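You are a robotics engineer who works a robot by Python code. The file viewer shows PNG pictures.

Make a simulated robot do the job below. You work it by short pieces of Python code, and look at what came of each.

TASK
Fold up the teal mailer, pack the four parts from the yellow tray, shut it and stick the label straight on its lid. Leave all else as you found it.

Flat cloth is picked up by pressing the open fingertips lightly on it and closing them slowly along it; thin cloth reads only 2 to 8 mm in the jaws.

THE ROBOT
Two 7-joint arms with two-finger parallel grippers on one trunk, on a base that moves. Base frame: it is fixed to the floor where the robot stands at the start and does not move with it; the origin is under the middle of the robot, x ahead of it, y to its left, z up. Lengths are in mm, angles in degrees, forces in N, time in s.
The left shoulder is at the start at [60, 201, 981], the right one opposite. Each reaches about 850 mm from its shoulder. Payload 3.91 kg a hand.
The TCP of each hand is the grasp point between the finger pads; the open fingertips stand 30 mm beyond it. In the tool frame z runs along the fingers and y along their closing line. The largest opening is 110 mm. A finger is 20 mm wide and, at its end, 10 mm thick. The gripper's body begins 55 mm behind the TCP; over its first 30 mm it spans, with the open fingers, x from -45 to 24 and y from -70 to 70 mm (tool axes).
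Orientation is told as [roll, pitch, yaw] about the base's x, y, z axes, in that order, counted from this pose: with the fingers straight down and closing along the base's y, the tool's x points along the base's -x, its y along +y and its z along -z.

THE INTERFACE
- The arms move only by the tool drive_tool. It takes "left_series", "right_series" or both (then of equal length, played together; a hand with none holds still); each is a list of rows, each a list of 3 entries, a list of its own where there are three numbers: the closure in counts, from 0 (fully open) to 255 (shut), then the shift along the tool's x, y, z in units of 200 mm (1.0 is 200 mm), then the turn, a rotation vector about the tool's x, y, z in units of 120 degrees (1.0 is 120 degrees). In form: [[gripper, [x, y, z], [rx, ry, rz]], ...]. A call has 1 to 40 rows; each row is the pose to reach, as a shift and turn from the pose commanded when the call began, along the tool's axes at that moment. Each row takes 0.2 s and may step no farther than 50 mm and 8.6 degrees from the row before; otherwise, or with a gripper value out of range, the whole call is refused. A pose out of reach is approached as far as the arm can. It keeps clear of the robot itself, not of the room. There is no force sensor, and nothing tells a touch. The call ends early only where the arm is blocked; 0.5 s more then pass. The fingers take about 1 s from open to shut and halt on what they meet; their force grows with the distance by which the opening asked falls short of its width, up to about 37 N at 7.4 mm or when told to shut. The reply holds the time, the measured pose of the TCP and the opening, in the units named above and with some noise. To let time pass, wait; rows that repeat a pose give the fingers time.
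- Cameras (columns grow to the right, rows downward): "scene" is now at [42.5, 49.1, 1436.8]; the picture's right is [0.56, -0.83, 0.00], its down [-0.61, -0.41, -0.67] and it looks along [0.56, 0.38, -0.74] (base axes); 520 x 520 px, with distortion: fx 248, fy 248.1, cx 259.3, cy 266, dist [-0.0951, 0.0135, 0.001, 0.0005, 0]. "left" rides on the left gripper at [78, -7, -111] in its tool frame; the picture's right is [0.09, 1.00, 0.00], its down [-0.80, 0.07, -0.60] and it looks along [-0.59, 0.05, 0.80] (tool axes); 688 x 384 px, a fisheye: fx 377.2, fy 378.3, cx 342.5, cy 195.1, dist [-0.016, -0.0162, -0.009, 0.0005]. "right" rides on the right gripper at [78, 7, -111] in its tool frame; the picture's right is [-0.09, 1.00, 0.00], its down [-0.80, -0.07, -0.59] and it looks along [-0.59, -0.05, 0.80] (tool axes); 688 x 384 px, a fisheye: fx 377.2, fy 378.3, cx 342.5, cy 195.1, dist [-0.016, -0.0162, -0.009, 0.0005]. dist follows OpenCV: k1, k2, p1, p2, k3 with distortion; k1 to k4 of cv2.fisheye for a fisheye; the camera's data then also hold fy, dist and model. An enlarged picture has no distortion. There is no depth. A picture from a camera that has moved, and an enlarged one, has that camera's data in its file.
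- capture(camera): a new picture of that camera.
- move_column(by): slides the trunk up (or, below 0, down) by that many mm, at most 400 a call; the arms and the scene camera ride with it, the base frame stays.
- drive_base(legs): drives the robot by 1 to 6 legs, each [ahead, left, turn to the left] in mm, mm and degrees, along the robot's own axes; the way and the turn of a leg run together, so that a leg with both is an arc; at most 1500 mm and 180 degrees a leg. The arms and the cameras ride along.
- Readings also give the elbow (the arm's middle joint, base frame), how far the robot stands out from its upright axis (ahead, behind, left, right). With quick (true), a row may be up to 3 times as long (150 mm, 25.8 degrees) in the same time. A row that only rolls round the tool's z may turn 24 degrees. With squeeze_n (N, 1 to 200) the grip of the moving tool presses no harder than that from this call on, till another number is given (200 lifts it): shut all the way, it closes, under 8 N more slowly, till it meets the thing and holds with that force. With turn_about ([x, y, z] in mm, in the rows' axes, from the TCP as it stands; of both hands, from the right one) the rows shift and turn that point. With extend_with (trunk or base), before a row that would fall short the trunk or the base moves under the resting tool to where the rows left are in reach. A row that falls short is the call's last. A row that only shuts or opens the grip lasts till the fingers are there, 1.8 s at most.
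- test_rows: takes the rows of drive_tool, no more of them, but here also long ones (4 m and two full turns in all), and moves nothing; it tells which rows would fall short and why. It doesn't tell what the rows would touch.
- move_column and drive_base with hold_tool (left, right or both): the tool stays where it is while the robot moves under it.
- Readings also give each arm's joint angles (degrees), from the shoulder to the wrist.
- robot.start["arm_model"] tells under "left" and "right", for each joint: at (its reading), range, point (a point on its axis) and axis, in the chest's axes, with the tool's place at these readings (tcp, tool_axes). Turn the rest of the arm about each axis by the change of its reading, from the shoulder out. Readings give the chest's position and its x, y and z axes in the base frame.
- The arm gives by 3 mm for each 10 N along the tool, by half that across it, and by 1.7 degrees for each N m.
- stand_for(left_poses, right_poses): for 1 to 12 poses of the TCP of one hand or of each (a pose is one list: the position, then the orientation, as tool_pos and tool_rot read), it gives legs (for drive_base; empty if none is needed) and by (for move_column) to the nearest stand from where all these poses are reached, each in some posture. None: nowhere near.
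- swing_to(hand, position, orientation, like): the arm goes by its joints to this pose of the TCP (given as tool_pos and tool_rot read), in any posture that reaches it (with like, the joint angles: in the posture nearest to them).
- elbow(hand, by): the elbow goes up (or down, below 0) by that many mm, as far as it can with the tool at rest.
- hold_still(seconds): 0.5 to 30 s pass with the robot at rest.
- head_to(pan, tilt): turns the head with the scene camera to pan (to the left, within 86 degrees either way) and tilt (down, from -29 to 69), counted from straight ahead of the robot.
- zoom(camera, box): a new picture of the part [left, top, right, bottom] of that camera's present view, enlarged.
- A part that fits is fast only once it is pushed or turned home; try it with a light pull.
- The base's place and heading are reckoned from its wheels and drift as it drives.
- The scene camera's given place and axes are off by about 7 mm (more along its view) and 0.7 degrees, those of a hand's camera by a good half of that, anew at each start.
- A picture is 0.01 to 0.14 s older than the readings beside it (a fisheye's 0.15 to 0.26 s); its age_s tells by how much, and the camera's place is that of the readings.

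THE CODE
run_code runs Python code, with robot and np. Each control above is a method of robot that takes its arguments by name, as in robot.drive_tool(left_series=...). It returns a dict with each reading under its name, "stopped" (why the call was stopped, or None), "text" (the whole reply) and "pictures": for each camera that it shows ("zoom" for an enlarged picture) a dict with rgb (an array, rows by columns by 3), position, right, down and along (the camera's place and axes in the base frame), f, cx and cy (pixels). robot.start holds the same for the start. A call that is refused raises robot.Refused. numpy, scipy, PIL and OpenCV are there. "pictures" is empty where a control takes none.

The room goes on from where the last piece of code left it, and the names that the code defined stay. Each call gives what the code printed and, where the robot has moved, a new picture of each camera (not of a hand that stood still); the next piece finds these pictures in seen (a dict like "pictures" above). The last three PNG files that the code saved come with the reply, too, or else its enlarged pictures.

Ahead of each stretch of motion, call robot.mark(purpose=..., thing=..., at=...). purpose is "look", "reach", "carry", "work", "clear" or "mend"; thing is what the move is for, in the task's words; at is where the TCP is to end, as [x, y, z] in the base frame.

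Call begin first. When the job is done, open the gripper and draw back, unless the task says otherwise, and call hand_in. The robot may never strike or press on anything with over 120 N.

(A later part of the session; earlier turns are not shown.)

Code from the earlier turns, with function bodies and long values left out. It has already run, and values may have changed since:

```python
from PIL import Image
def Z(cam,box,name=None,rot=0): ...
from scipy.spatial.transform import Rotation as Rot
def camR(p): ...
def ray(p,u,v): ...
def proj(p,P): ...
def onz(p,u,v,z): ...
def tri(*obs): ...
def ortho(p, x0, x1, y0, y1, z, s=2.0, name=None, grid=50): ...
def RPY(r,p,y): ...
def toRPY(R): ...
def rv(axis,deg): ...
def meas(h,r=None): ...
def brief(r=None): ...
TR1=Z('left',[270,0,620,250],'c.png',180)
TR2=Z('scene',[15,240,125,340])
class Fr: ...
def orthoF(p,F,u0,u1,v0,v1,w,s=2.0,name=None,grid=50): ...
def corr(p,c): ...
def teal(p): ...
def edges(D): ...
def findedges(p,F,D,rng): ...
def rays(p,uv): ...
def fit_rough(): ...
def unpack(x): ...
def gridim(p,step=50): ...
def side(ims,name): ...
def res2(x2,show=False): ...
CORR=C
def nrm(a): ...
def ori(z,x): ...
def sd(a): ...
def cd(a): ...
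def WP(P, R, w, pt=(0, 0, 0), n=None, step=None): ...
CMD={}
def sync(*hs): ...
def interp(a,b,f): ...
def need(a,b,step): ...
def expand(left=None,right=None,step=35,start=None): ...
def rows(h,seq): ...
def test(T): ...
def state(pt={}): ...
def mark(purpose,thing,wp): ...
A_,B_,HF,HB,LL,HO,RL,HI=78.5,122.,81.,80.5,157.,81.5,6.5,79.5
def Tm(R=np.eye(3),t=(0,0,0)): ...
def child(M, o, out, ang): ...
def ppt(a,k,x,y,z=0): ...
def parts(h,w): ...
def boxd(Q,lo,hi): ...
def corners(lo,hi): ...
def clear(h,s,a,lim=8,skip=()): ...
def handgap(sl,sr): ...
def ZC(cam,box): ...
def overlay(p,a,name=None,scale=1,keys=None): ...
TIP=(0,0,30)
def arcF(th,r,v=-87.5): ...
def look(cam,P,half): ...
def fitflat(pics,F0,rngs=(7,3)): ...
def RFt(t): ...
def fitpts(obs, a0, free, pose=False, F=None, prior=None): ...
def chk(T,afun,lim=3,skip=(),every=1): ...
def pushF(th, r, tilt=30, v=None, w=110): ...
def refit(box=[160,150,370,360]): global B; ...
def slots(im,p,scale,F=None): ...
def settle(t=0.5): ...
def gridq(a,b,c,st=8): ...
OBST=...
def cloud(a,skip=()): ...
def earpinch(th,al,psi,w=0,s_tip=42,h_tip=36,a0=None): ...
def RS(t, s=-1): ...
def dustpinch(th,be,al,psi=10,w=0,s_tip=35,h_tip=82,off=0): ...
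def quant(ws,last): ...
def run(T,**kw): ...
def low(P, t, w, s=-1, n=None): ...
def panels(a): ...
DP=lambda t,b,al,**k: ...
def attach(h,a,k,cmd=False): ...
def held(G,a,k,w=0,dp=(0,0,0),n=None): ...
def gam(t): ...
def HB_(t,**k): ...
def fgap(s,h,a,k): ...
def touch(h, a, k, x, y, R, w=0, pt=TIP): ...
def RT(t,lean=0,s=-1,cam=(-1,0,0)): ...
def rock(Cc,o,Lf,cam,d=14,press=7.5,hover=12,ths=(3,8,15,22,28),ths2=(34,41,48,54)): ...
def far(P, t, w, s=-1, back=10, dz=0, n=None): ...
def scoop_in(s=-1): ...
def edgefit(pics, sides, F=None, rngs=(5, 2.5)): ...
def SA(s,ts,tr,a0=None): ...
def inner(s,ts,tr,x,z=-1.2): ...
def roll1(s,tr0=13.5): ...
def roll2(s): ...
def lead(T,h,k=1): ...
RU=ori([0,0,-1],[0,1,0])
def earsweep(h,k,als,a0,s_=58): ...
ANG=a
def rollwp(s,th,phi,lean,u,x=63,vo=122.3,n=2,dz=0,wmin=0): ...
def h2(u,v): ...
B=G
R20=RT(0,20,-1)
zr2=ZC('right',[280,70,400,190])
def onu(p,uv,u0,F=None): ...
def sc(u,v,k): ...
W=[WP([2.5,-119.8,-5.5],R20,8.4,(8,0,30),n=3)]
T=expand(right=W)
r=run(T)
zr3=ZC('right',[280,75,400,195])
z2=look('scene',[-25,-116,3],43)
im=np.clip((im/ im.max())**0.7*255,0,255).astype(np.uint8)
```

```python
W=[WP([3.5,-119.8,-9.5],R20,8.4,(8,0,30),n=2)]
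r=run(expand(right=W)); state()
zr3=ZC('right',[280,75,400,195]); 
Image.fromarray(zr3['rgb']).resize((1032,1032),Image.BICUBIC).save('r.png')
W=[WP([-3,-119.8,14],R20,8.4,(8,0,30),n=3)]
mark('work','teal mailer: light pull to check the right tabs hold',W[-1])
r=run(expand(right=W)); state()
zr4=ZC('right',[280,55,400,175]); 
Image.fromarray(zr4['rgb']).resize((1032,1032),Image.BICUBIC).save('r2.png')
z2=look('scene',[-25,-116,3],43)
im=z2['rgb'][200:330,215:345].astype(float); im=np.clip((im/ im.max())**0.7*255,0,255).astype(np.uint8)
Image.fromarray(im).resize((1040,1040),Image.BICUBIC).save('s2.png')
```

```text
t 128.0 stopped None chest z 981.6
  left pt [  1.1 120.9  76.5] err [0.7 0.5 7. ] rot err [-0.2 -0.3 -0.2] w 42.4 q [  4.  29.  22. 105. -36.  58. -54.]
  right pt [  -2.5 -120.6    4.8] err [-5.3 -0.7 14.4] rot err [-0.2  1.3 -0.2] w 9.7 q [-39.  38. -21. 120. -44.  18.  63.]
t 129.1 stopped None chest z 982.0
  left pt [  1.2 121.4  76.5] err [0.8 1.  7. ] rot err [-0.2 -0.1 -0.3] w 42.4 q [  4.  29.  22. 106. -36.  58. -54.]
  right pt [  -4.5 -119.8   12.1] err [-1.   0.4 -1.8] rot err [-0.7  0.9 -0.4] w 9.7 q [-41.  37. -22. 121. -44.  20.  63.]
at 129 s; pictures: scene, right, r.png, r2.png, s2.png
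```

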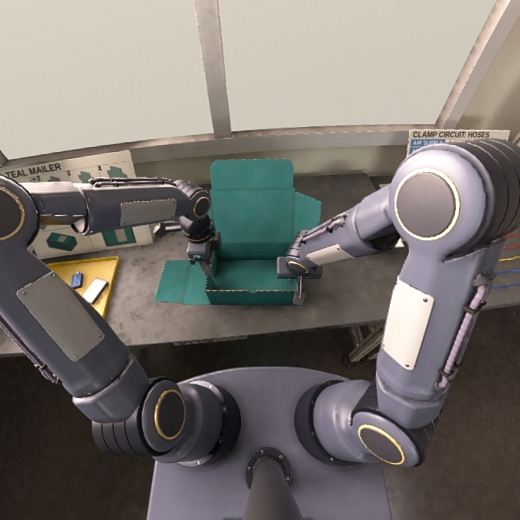

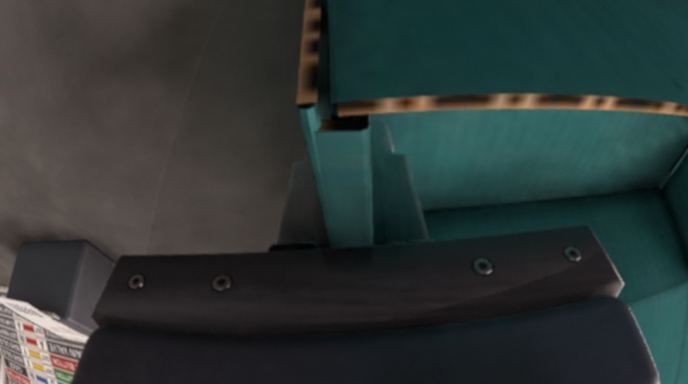

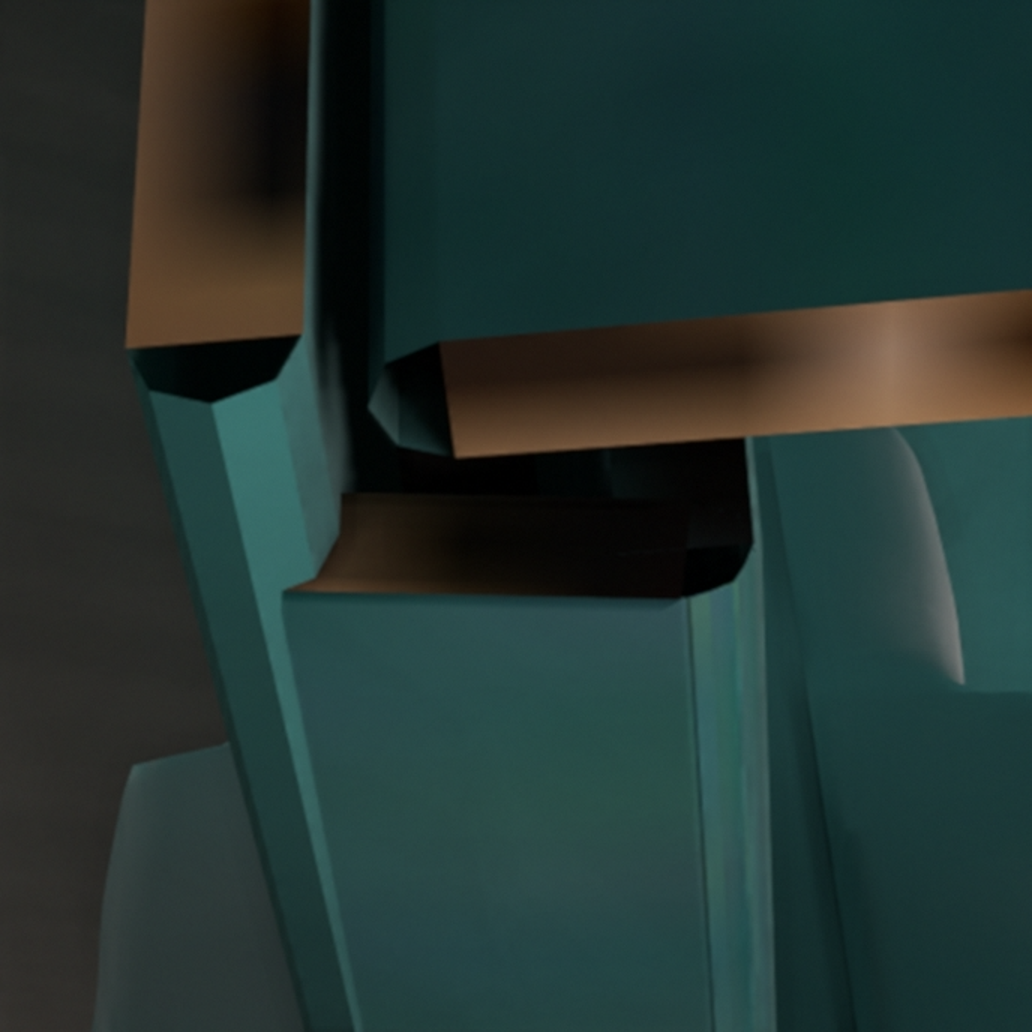

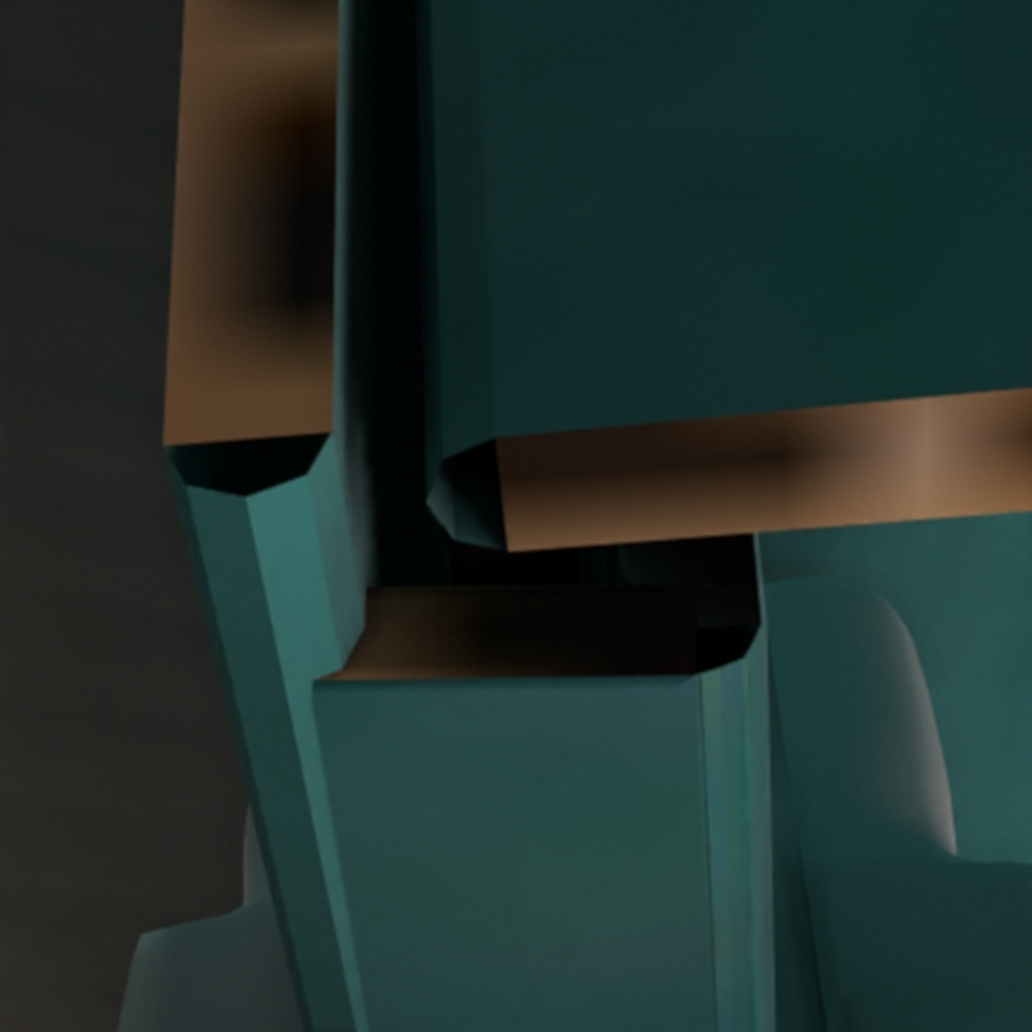

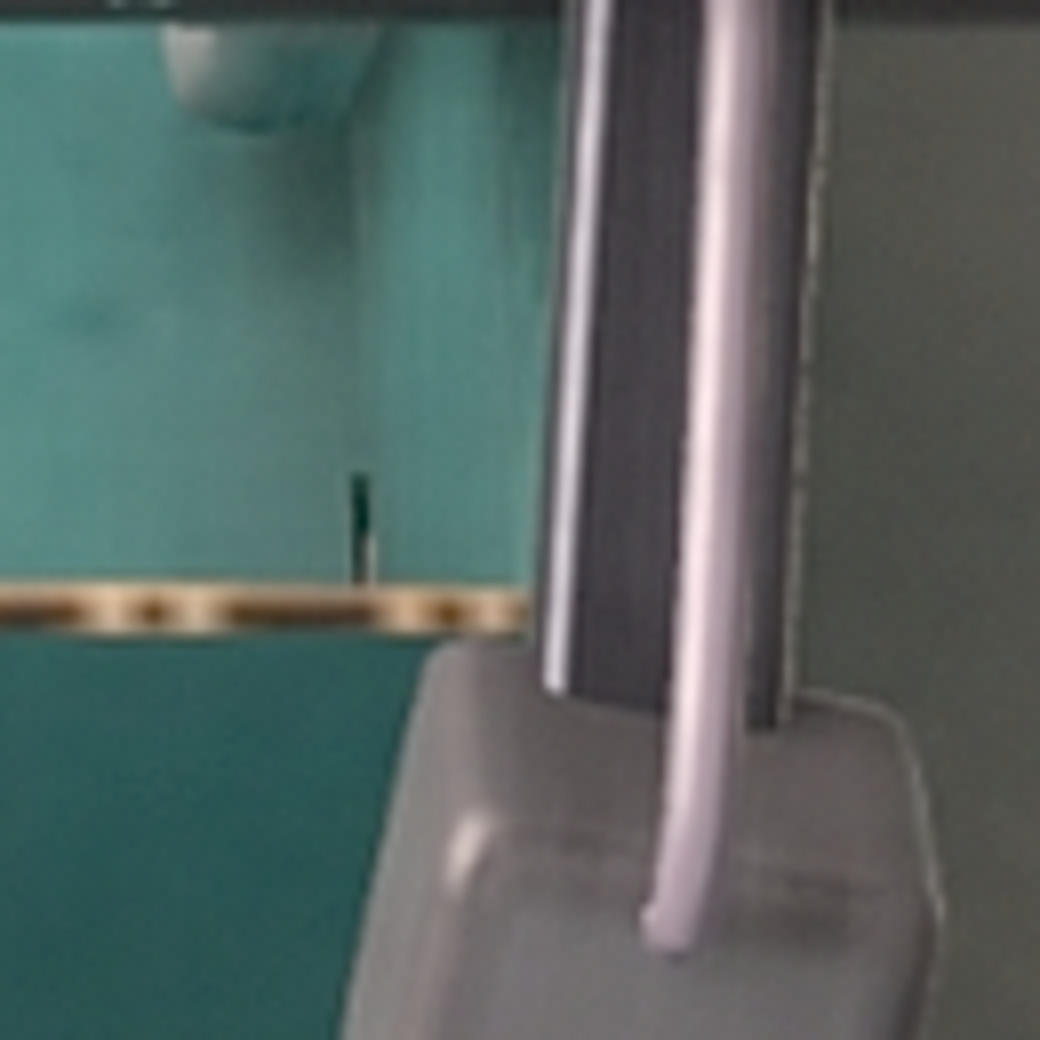

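```python
ANG.update(oR=90,rR=88,iR=92,efR=90,ebR=90,f=87,b=87,efL=85,ebL=85)
def rollM(deg):
    c=np.array([0,-124.,0]); R=rv([1,0,0],deg); return Tm(R,c-R@c)
def holdR(deg,w=4,dz=0,n=None):
    M=rollM(deg); return WP((M@[-2,-119.8,4+dz,1])[:3],M[:3,:3]@R20,w,(8,0,30),n=n)
PL=B.l(CMD['left']['p']+CMD['left']['R']@np.array(TIP,float))
Rmid=lambda k: Rot.from_rotvec(k*Rot.from_matrix(RS(55,1)@RU.T).as_rotvec()).as_matrix()@RU
WL0=[WP(PL,RU,43,TIP,n=2),WP([2,124,105],RU,43,TIP,n=2),WP([0,200,120],Rmid(.35),20,TIP),WP([0,290,95],Rmid(.72),0,TIP),far([0,312,24],55,0,1)]
WR0=[holdR(0,8.4,n=2),holdR(0),holdR(0),holdR(3),holdR(8)]
T0=expand(left=WL0,right=WR0); test(T0)
n=len(T0['left'])
a=dict(ANG,M=rollM(8))
chk({'left':T0['left'][5:]},a,6)
print(n,[round(float(B.l(s_['p'])[1])) for s_ in T0['left']])
print(ppt(a,'iL',HI,0,0))
```

```text
test: 18 rows; every row is in reach
18 [121, 121, 122, 124, 141, 158, 175, 192, 209, 229, 250, 270, 290, 309, 318, 326, 335, 342]
[  0.  285.3  58.9]
at 129 s; pictures: scene
```

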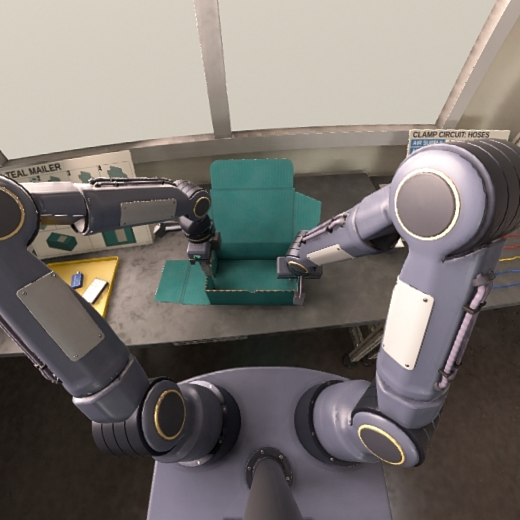

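```python
zt=ZC('scene',[20,220,140,340])
Image.fromarray(zt['rgb']).resize((1040,1040),Image.BICUBIC).save('s.png')
t1=corr(TR1,CORR['left']); t2=corr(TR2,CORR['scene'])
print(t1['rgb'].shape,t2['rgb'].shape,t1['position'],t2['position'],zt['position'])
Image.fromarray(t1['rgb']).resize((t1['rgb'].shape[1]*2,t1['rgb'].shape[0]*2),Image.BICUBIC).save('t1.png')
Image.fromarray(t2['rgb']).resize((t2['rgb'].shape[1]*2,t2['rgb'].shape[0]*2),Image.BICUBIC).save('t2.png')
```

```text
(688, 688, 3) (520, 520, 3) [ 331.6  934.  1072.5] [ 140.6  423.  1417.5] [ 140.6  422.1 1418.1]
at 129 s; pictures: s.png, t1.png, t2.png
```

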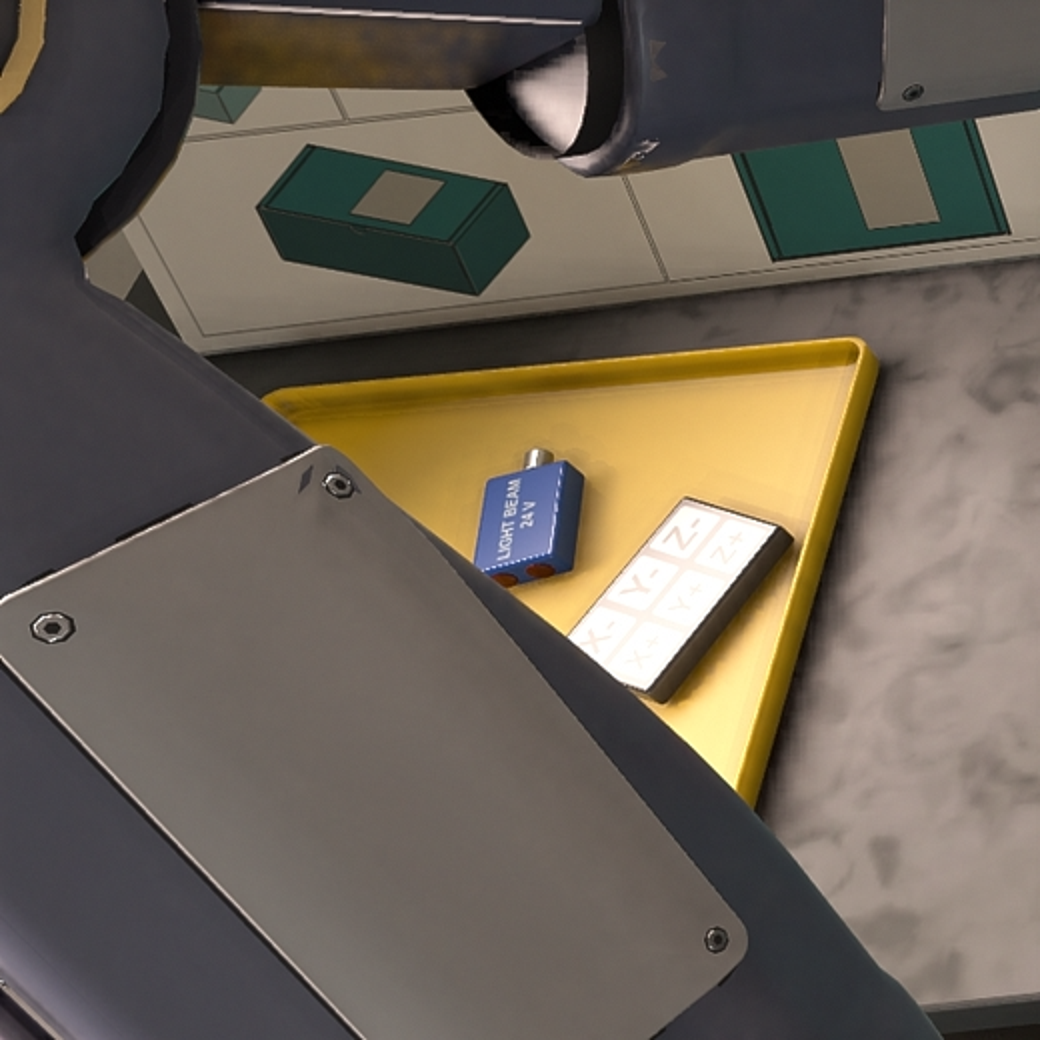

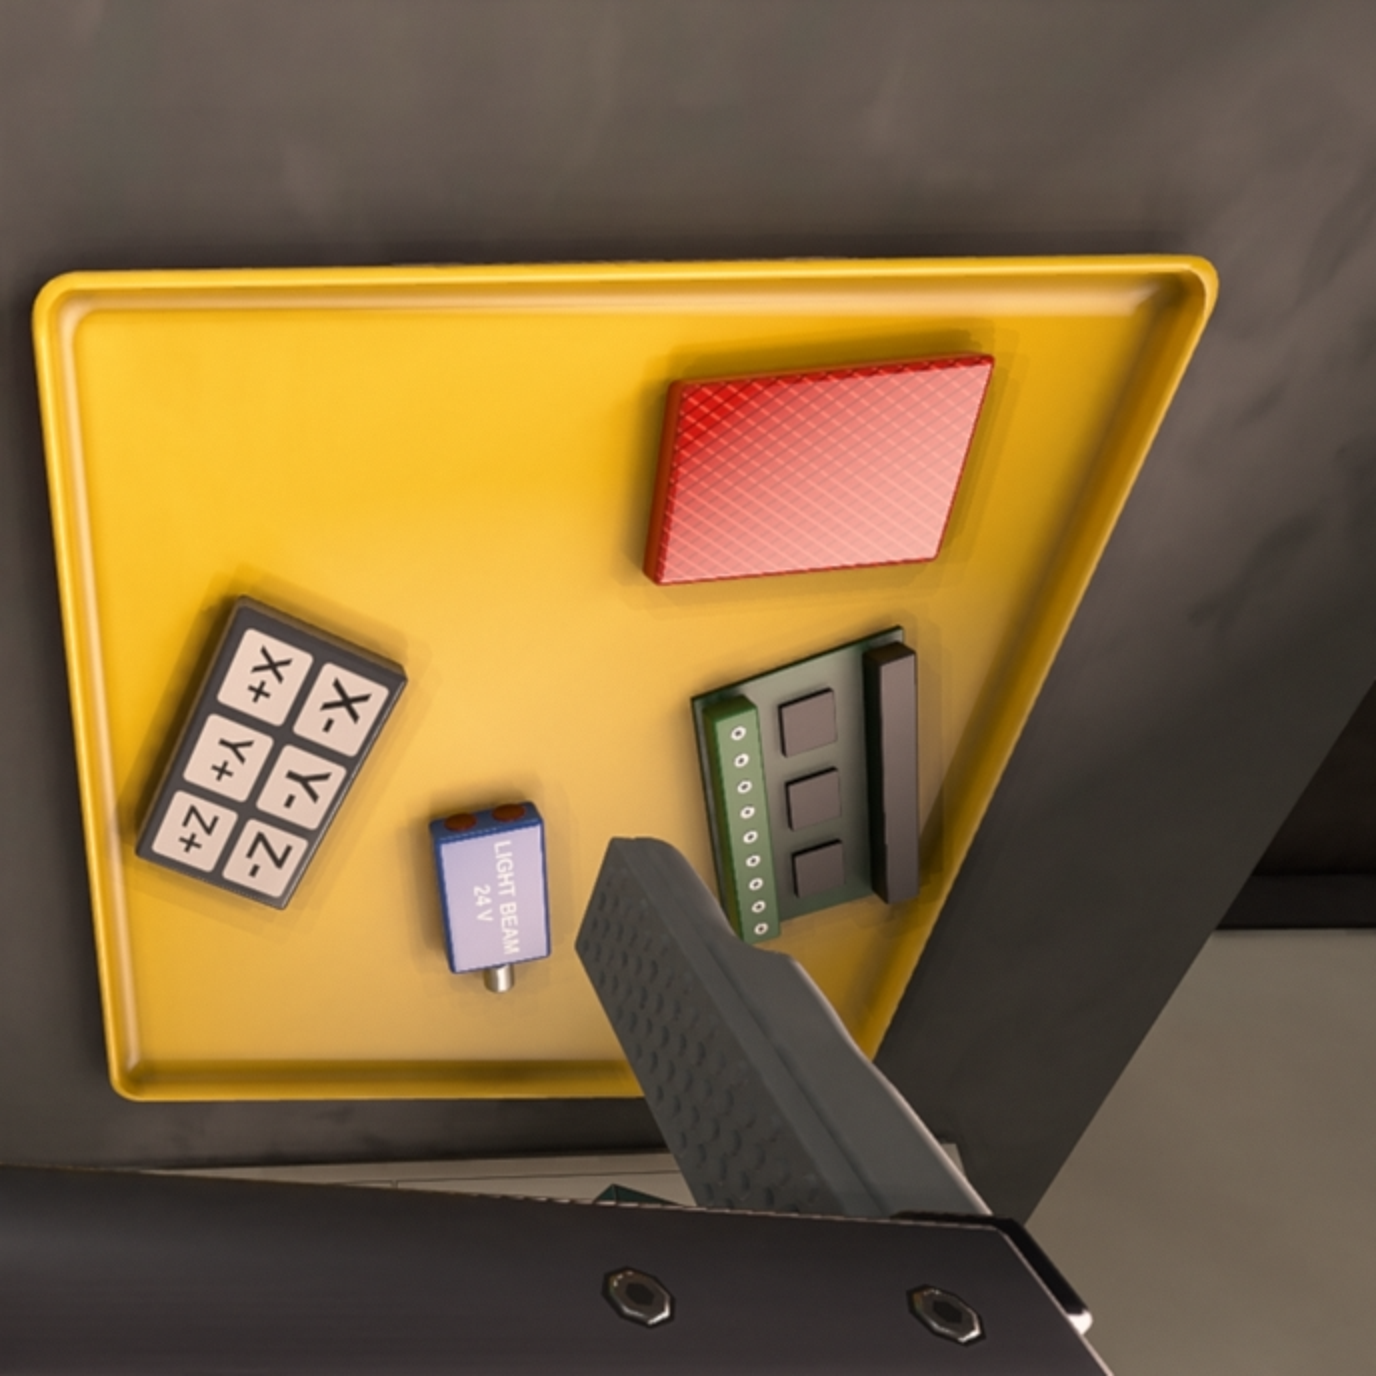

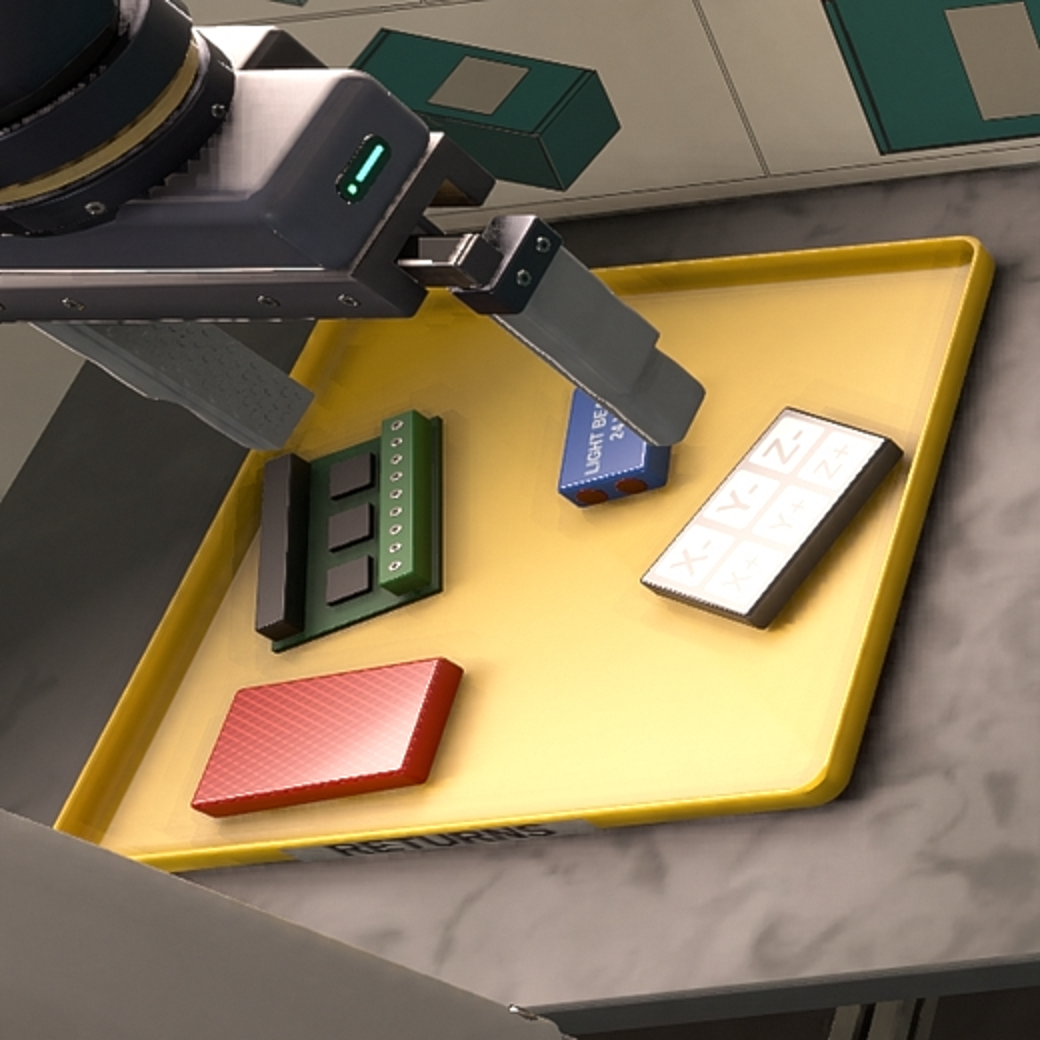

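```python
def tr2(a,b):
    X,e=tri((t1,*h2(*a)),(t2,*h2(*b))); return X,e
TP={}
for n,a,b in(('tray far right',(116,1093),(974,238)),('tray near right',(45,283),(830,788)),
 ('key X+ corner',(240,603),(752,615)),('key X- corner',(406,680),(641,581)),('key Z-',(286,909),(785,408)),('key Z+',(137,852),(891,438)),
 ('red near right',(676,384),(404,768)),('red near left',(992,358),(192,803)),('red far left',(936,560),(238,690)),('red far right',(660,584),(443,658)),
 ('pcb near right',(693,697),(442,589)),('pcb near left',(901,628),(273,647)),('term hole1',(738,734),(395,566)),('term hole9',(761,929),(398,425)),('hdr near left top',(915,655),(256,628)),('hdr near right top',(884,662),(277,624)),('hdr far left top',(918,897),(266,460)),
 ('blue near left top',(542,820),(559,487)),('blue near right top',(437,840),(638,472)),('blue lens L',(511,812),(592,497)),('blue lens R',(461,822),(631,486))):
    X,e=tr2(a,b); TP[n]=X; print(n,X,'box',B.l(X),np.round(e,1))
```

```text
tray far right [577.4 933.3 797.9] box [ 76.9 451.8  17.2] [0.4 0.4]
tray near right [349.1 893.3 788.5] box [-153.2  423.9    7.8] [1.4 1.4]
key X+ corner [409.3 948.1 792.7] box [-90.2 475.5  12. ] [0.9 0.9]
key X- corner [421.  995.9 792.6] box [-76.  522.6  11.9] [0.1 0.1]
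key Z- [496.9 977.8 792.8] box [ -1.2 500.5  12.1] [0.3 0.3]
key Z+ [485.5 929.9 792.8] box [-15.1 453.3  12.1] [0.5 0.5]
red near right [ 343.9 1037.3  797.4] box [-150.8  568.    16.7] [0.6 0.6]
red near left [ 327.8 1106.3  794.8] box [-163.2  637.8   14.1] [0.8 0.8]
red far left [ 370.2 1120.7  790.8] box [-120.1  649.9   10.1] [0.4 0.4]
red far right [ 387.2 1054.5  790. ] box [-106.6  582.9    9.3] [0.4 0.4]
pcb near right [ 417.1 1079.7  781.3] box [-75.5 606.5   0.6] [0.8 0.8]
pcb near left [ 388.7 1124.3  785.6] box [-101.4  652.6    4.9] [0.7 0.7]
term hole1 [ 420.9 1090.8  792.7] box [-71.1 617.4  12. ] [0.1 0.1]
term hole9 [ 480.2 1126.6  792. ] box [-10.  650.   11.3] [0.3 0.3]
hdr near left top [ 393.  1127.2  792.8] box [-97.  655.2  12.1] [0.4 0.4]
hdr near right top [ 395.6 1120.4  792.6] box [-94.8 648.3  11.9] [0.2 0.2]
hdr far left top [ 461.9 1169.5  791.2] box [-25.9 693.8  10.5] [0.1 0.1]
blue near left top [ 454.9 1045.   795. ] box [-39.5 569.9  14.3] [0.8 0.8]
blue near right top [ 463.2 1015.8  798.1] box [-32.9 540.2  17.4] [0.6 0.6]
blue lens L [ 456.6 1038.3  786.9] box [-38.3 563.    6.2] [0.1 0.1]
blue lens R [ 461.3 1023.9  788.8] box [-34.3 548.5   8.1] [0.1 0.1]
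at 129 s; pictures: none, as the robot has not moved
```

```python
print({k:(v.shape,v.mean(0)) for k,v in OBST.items()})
```

```text
{'disp': ((710, 3), array([709.1,  94.4, 828.4])), 'label': ((408, 3), array([679.9,  78.6, 854.6])), 'sheet': ((972, 3), array([ 681.4, 1058.5,  911.4]))}
at 129 s; pictures: none, as the robot has not moved
```

```python
c0=np.array([579,931,798.]);c1=np.array([346,891,798.]); ev=np.array([-(c0-c1)[1],(c0-c1)[0],0]);ev=nrm(ev)
TRAY=[c1,c0,c0+ev*262,c1+ev*262]
OBST['tray']=np.array([TRAY[i]+(TRAY[(i+1)%4]-TRAY[i])*f for i in range(4) for f in np.linspace(0,1,80)])
Rmid=lambda k: Rot.from_rotvec(k*Rot.from_matrix(RS(51,1)@RU.T).as_rotvec()).as_matrix()@RU
WL0=[WP(PL,RU,43,TIP,n=2),WP([2,124,105],RU,43,TIP,n=2),WP([0,200,120],Rmid(.35),20,TIP),WP([0,295,100],Rmid(.72),0,TIP),far([0,304,25],51,0,1)]
T0=expand(left=WL0,right=WR0); test(T0)
a=dict(ANG,M=rollM(8))
chk({'left':T0['left'][5:]},a,9)
print('--'); chk({'left':T0['left'][5:]},dict(ANG,M=rollM(5)),9)
```

```text
test: 18 rows; every row is in reach
--
at 129 s; pictures: scene
```

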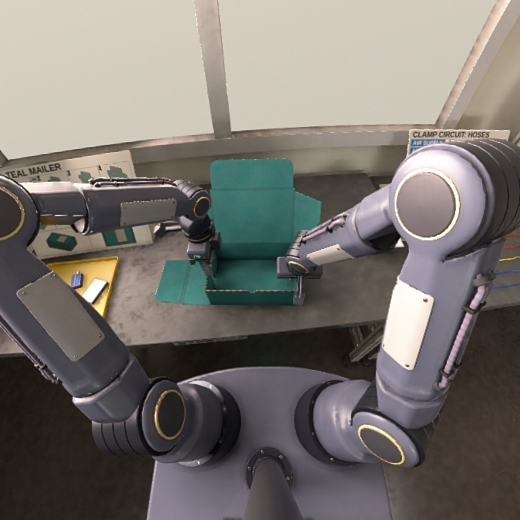

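```python
mark('reach','teal mailer: left side panel',WL0[-1])
run(T0); settle(); state()
z1=look('scene',[0,70,50],85)
a=dict(ANG,M=rollM(6))
overlay(z1,a,'s.png',2)
pL=corr(robot.capture(camera='left')['pictures']['left'],CORR['left'])
pR=corr(robot.capture(camera='right')['pictures']['right'],CORR['right'])
overlay(pL,a,'l.png',2,keys=['iL','oL','efL','ebL'])
Image.fromarray(pR['rgb']).resize((1376,768),Image.BICUBIC).save('r.png')
```

```text
t 133.8 stopped None chest z 982.1
  left pt [  1.3 304.8  25.6] err [1.4 0.8 0.4] rot err [-0.4 -0.1 -0.2] w 0.1 q [ 45.  44.   9.  79.  18.  79. -45.]
  right pt [  -3.7 -120.7    7.3] err [-1.4  0.   2.8] rot err [-0.6  0.4  0.3] w 9.2 q [-32.  34. -18. 124. -43.  12.  59.]
at 134 s; pictures: scene, right, left, s.png, l.png, r.png
```

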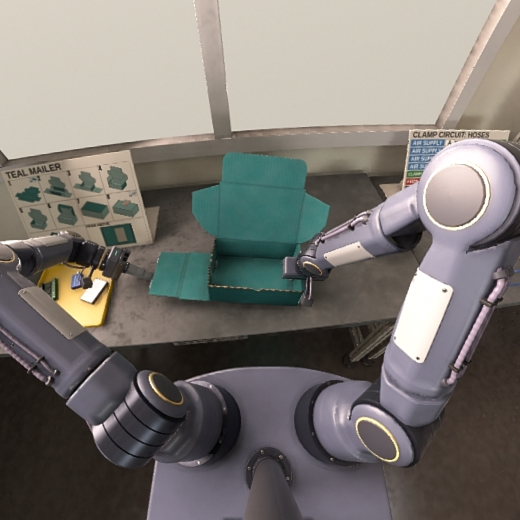

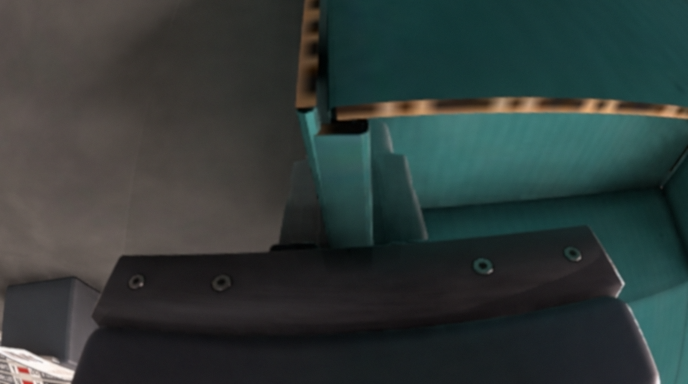

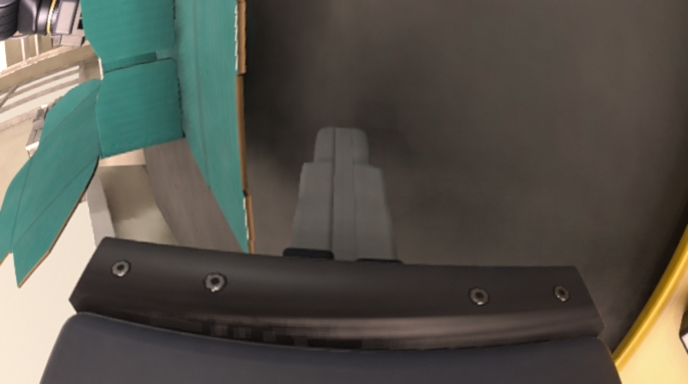

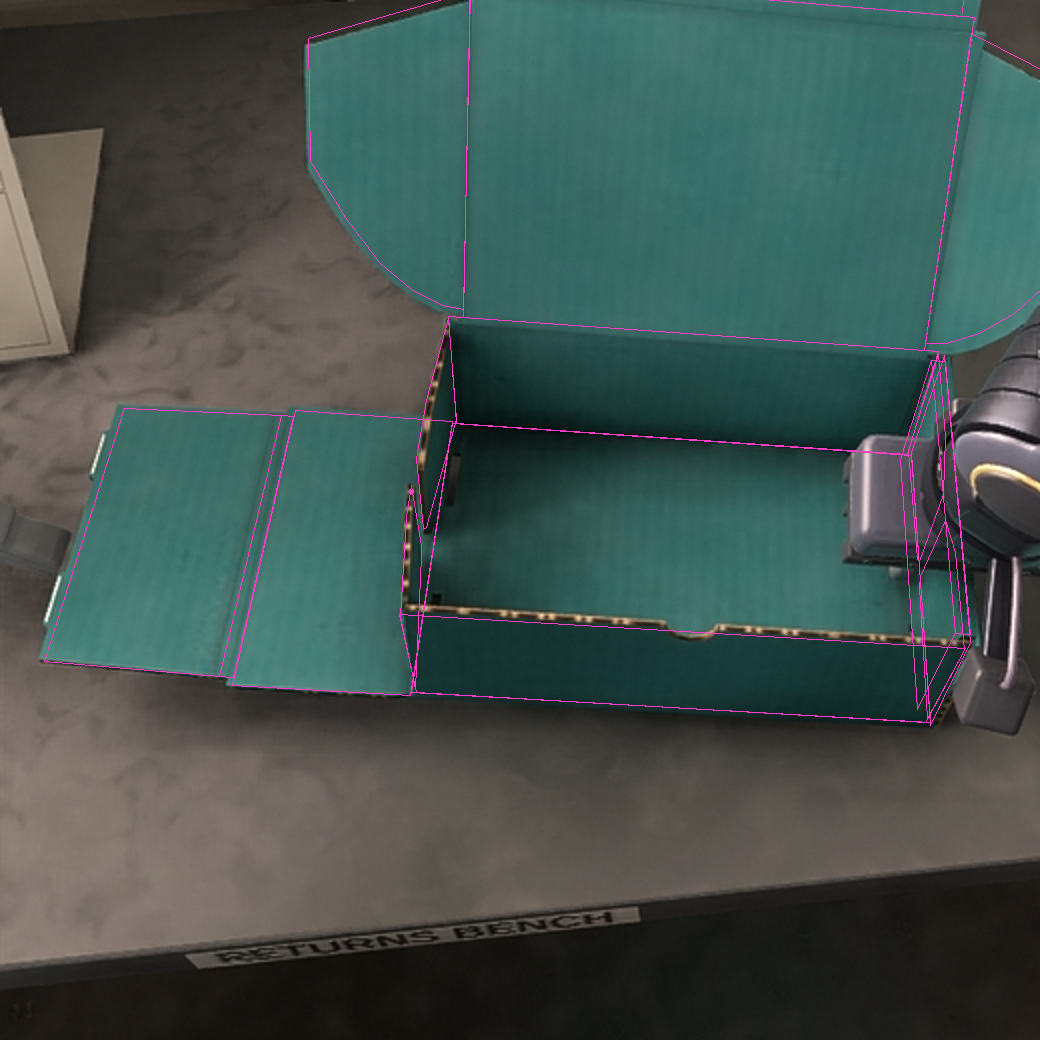

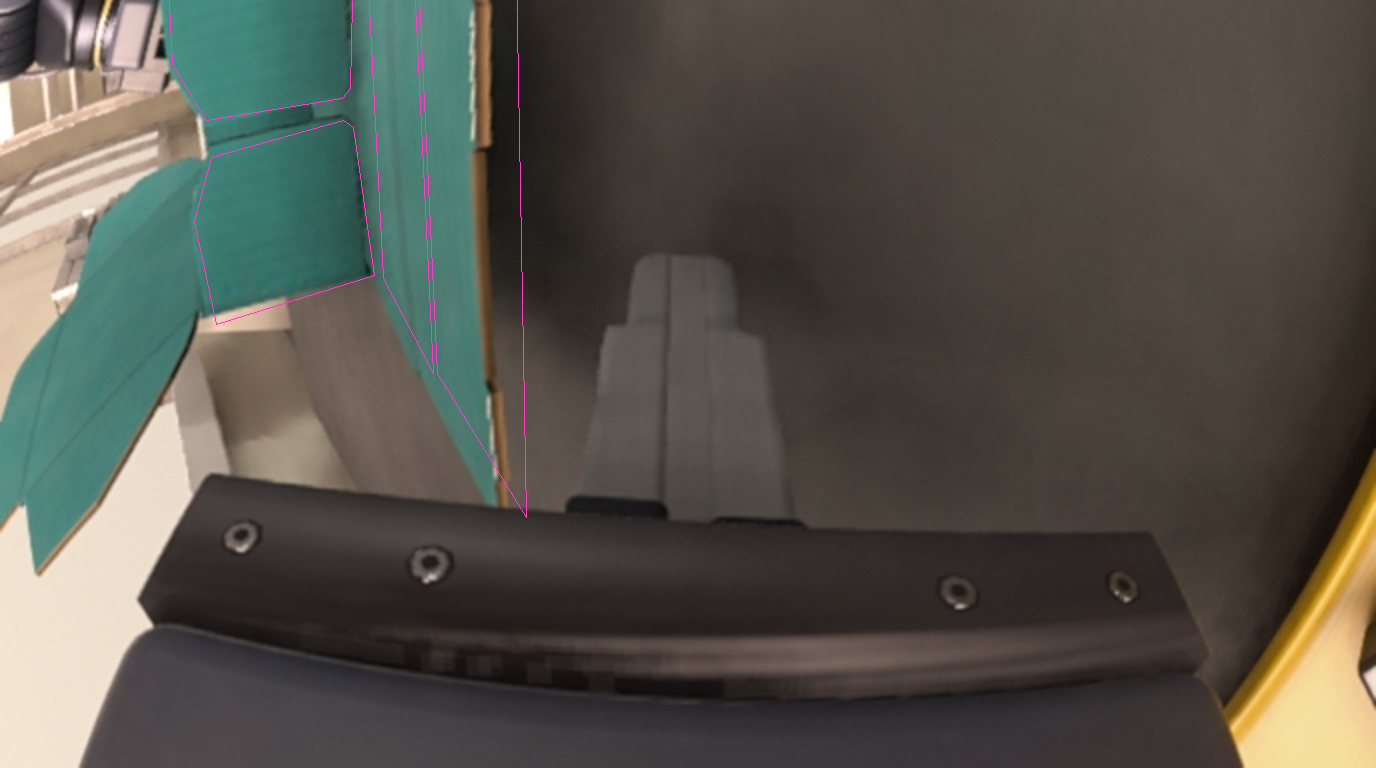

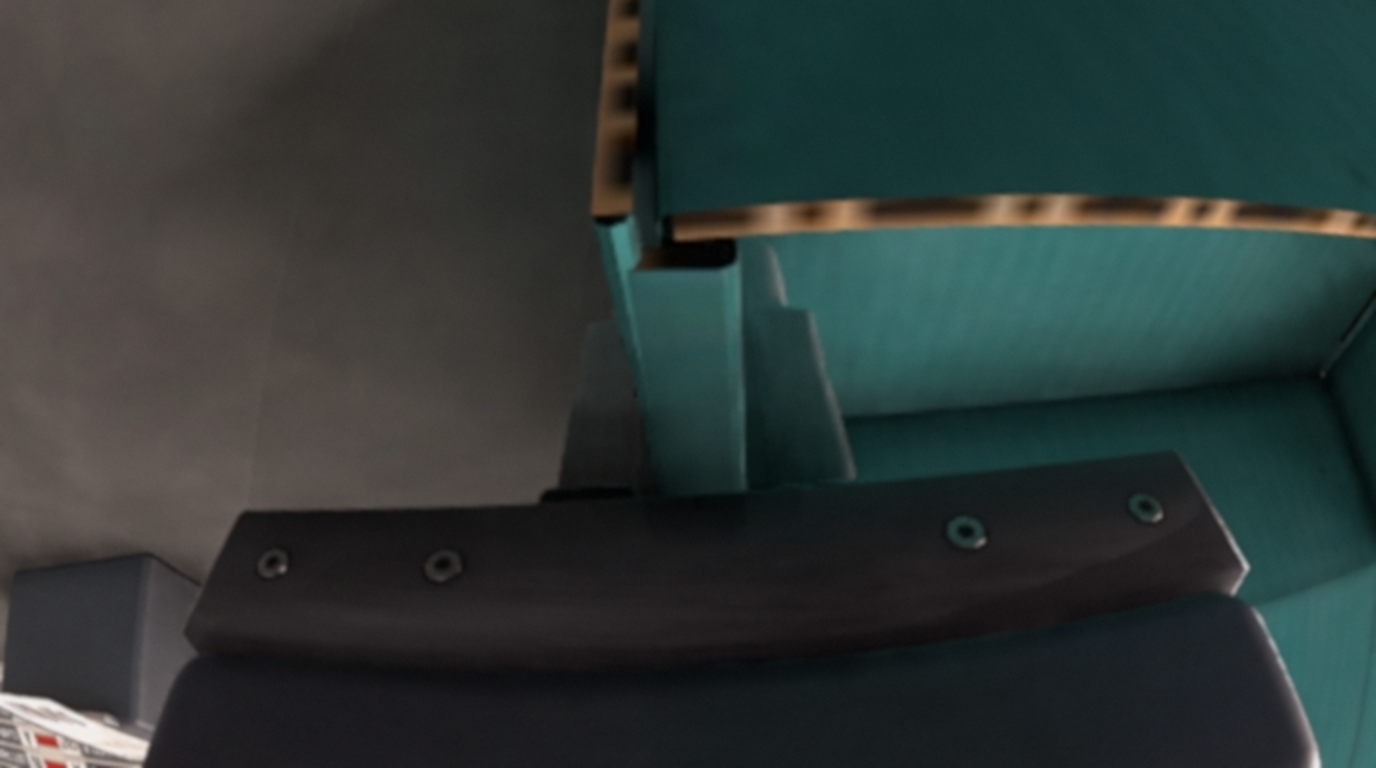

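```python
ANG.update(f=89.5,b=89.5,efL=88,ebL=88)
def pushL(ts,tr,t,w=None,x=62,lean=0,u=0,n=None,vo=124.5,s=1):
    P=inner(s,ts,tr,x); P[0]=u; R=RT(t,lean,s)
    back=8.5 if ts+tr<172-t else (4 if ts+tr<188-t else 0.5)
    if w is None: w=(vo-s*P[1])/abs(R[1,1])-back
    return WP(P,R,w,(8*min(1,lean/6),-s*(w/2+back),30),n=n)
SL=[(7,0)]; WL1=[far([0,273,25],51,0,1,n=2)]
for ts in(17,28): WL1.append(far(inner(1,ts,0,HI),51,0,1,dz=17,n=3 if ts==17 else None)); SL.append((ts,0))
for ts,tr,t,w in((38,4,51,0),(49,11,50,20),(60,19,48,45),(71,29,45,68),(80,41,42,80),(86,55,39,80),(89,70,34,80),(89.5,85,26,None),(89.5,100,17,None)):
    WL1.append(pushL(ts,tr,t,w,n=2 if ts>75 else None)); SL.append((ts,tr))
WR1=[holdR(8),holdR(0)]+[None]*(len(WL1)-2)
for wp,(ts,tr) in zip(WL1,SL):
    a=SA(1,ts,tr) if ts>7 else dict(ANG,M=rollM(7.3))
    print((ts,tr),B.l(wp['p']+wp['R']@wp['pt']).round(0),round(wp['w']),'near',B.l(wp['p']+wp['R']@[0,wp['w']/2,30]).round(0),clear('left',wp,a,6))
T1=expand(left=WL1,right=WR1); test(T1); print(min(handgap(a_,b_) for a_,b_ in zip(T1['left'],T1['right'])))
```

```text
(7, 0) [  0. 273.  25.] 0 near [  0. 279.  17.] []
(17, 0) [ -0. 283.  49.] 0 near [  0. 276.  31.] [('f-', 'iL', -0.4)]
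(28, 0) [ -0. 270.  79.] 0 near [  0. 264.  61.] [('f-', 'iL', -0.3)]
(38, 4) [  0. 238.  96.] 0 near [  0. 243.  90.] [('f-', 'iL', -1.7)]
(49, 11) [ -0. 211. 121.] 20 near [  0. 230.  99.] [('f-', 'iL', -1.2)]
(60, 19) [ -0. 178. 139.] 45 near [ -0. 214.  99.] [('f-', 'iL', -0.8)]
(71, 29) [ -0. 139. 146.] 68 near [  0. 194.  92.] [('f-', 'iL', -0.7)]
(80, 41) [ -0. 104. 142.] 80 near [ -0. 170.  83.] [('f-', 'iL', -0.6)]
(86, 55) [  0.  78. 129.] 80 near [  0. 143.  76.] [('f-', 'iL', -0.3)]
(89, 70) [  0.  62. 112.] 80 near [  0. 129.  67.] [('f+', 'efL', 5.4), ('f+', 'ebL', 5.4), ('f+', 'oL', 4.6), ('f-', 'iL', 0.1)]
(89.5, 85) [ 0. 57. 95.] 75 near [  0. 124.  62.] [('f+', 'efL', 0.8), ('f+', 'ebL', 0.8), ('f+', 'oL', 0.5), ('f-', 'iL', 0.3)]
(89.5, 100) [-0. 56. 78.] 71 near [  0. 125.  57.] [('f+', 'efL', 0.8), ('f+', 'ebL', 0.8), ('f+', 'oL', 0.5), ('f-', 'iL', 0.3)]
test: 21 rows; every row is in reach
(103.5, 'f-', 'body')
at 134 s; pictures: scene
```

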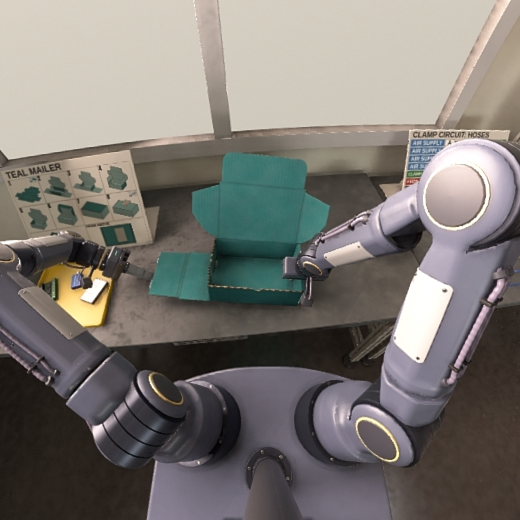

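```python
T1=lead(expand(left=WL1,right=WR1,step=30),'left',1)
mark('work','teal mailer: raise left side wall and roll it over',WL1[-1])
run(T1); settle(); state()
z1=look('scene',[0,30,50],70)
a=SA(1,89.5,100)
overlay(z1,a,'s.png',2)
pL=corr(robot.capture(camera='left')['pictures']['left'],CORR['left'])
overlay(pL,a,'l.png',2,keys=['iL','oL'])
z2=look('scene',[-40,95,60],28)
Image.fromarray(z2['rgb']).resize((1040,1040),Image.BICUBIC).save('s2.png')
```

```text
t 139.3 stopped None chest z 982.1
  left pt [ 0.3 56.3 80.3] err [0.3 0.  1.9] rot err [-0.4 -0.   0.1] w 71.5 q [ -3.  27.   4. 107.  -6.  47.  10.]
  right pt [  -3.4 -120.1    8.2] err [-1.1 -0.4  4.2] rot err [0.1 0.5 0.1] w 9.2 q [-41.  38. -23. 122. -44.  17.  63.]
at 139 s; pictures: scene, right, left, s.png, l.png, s2.png
```

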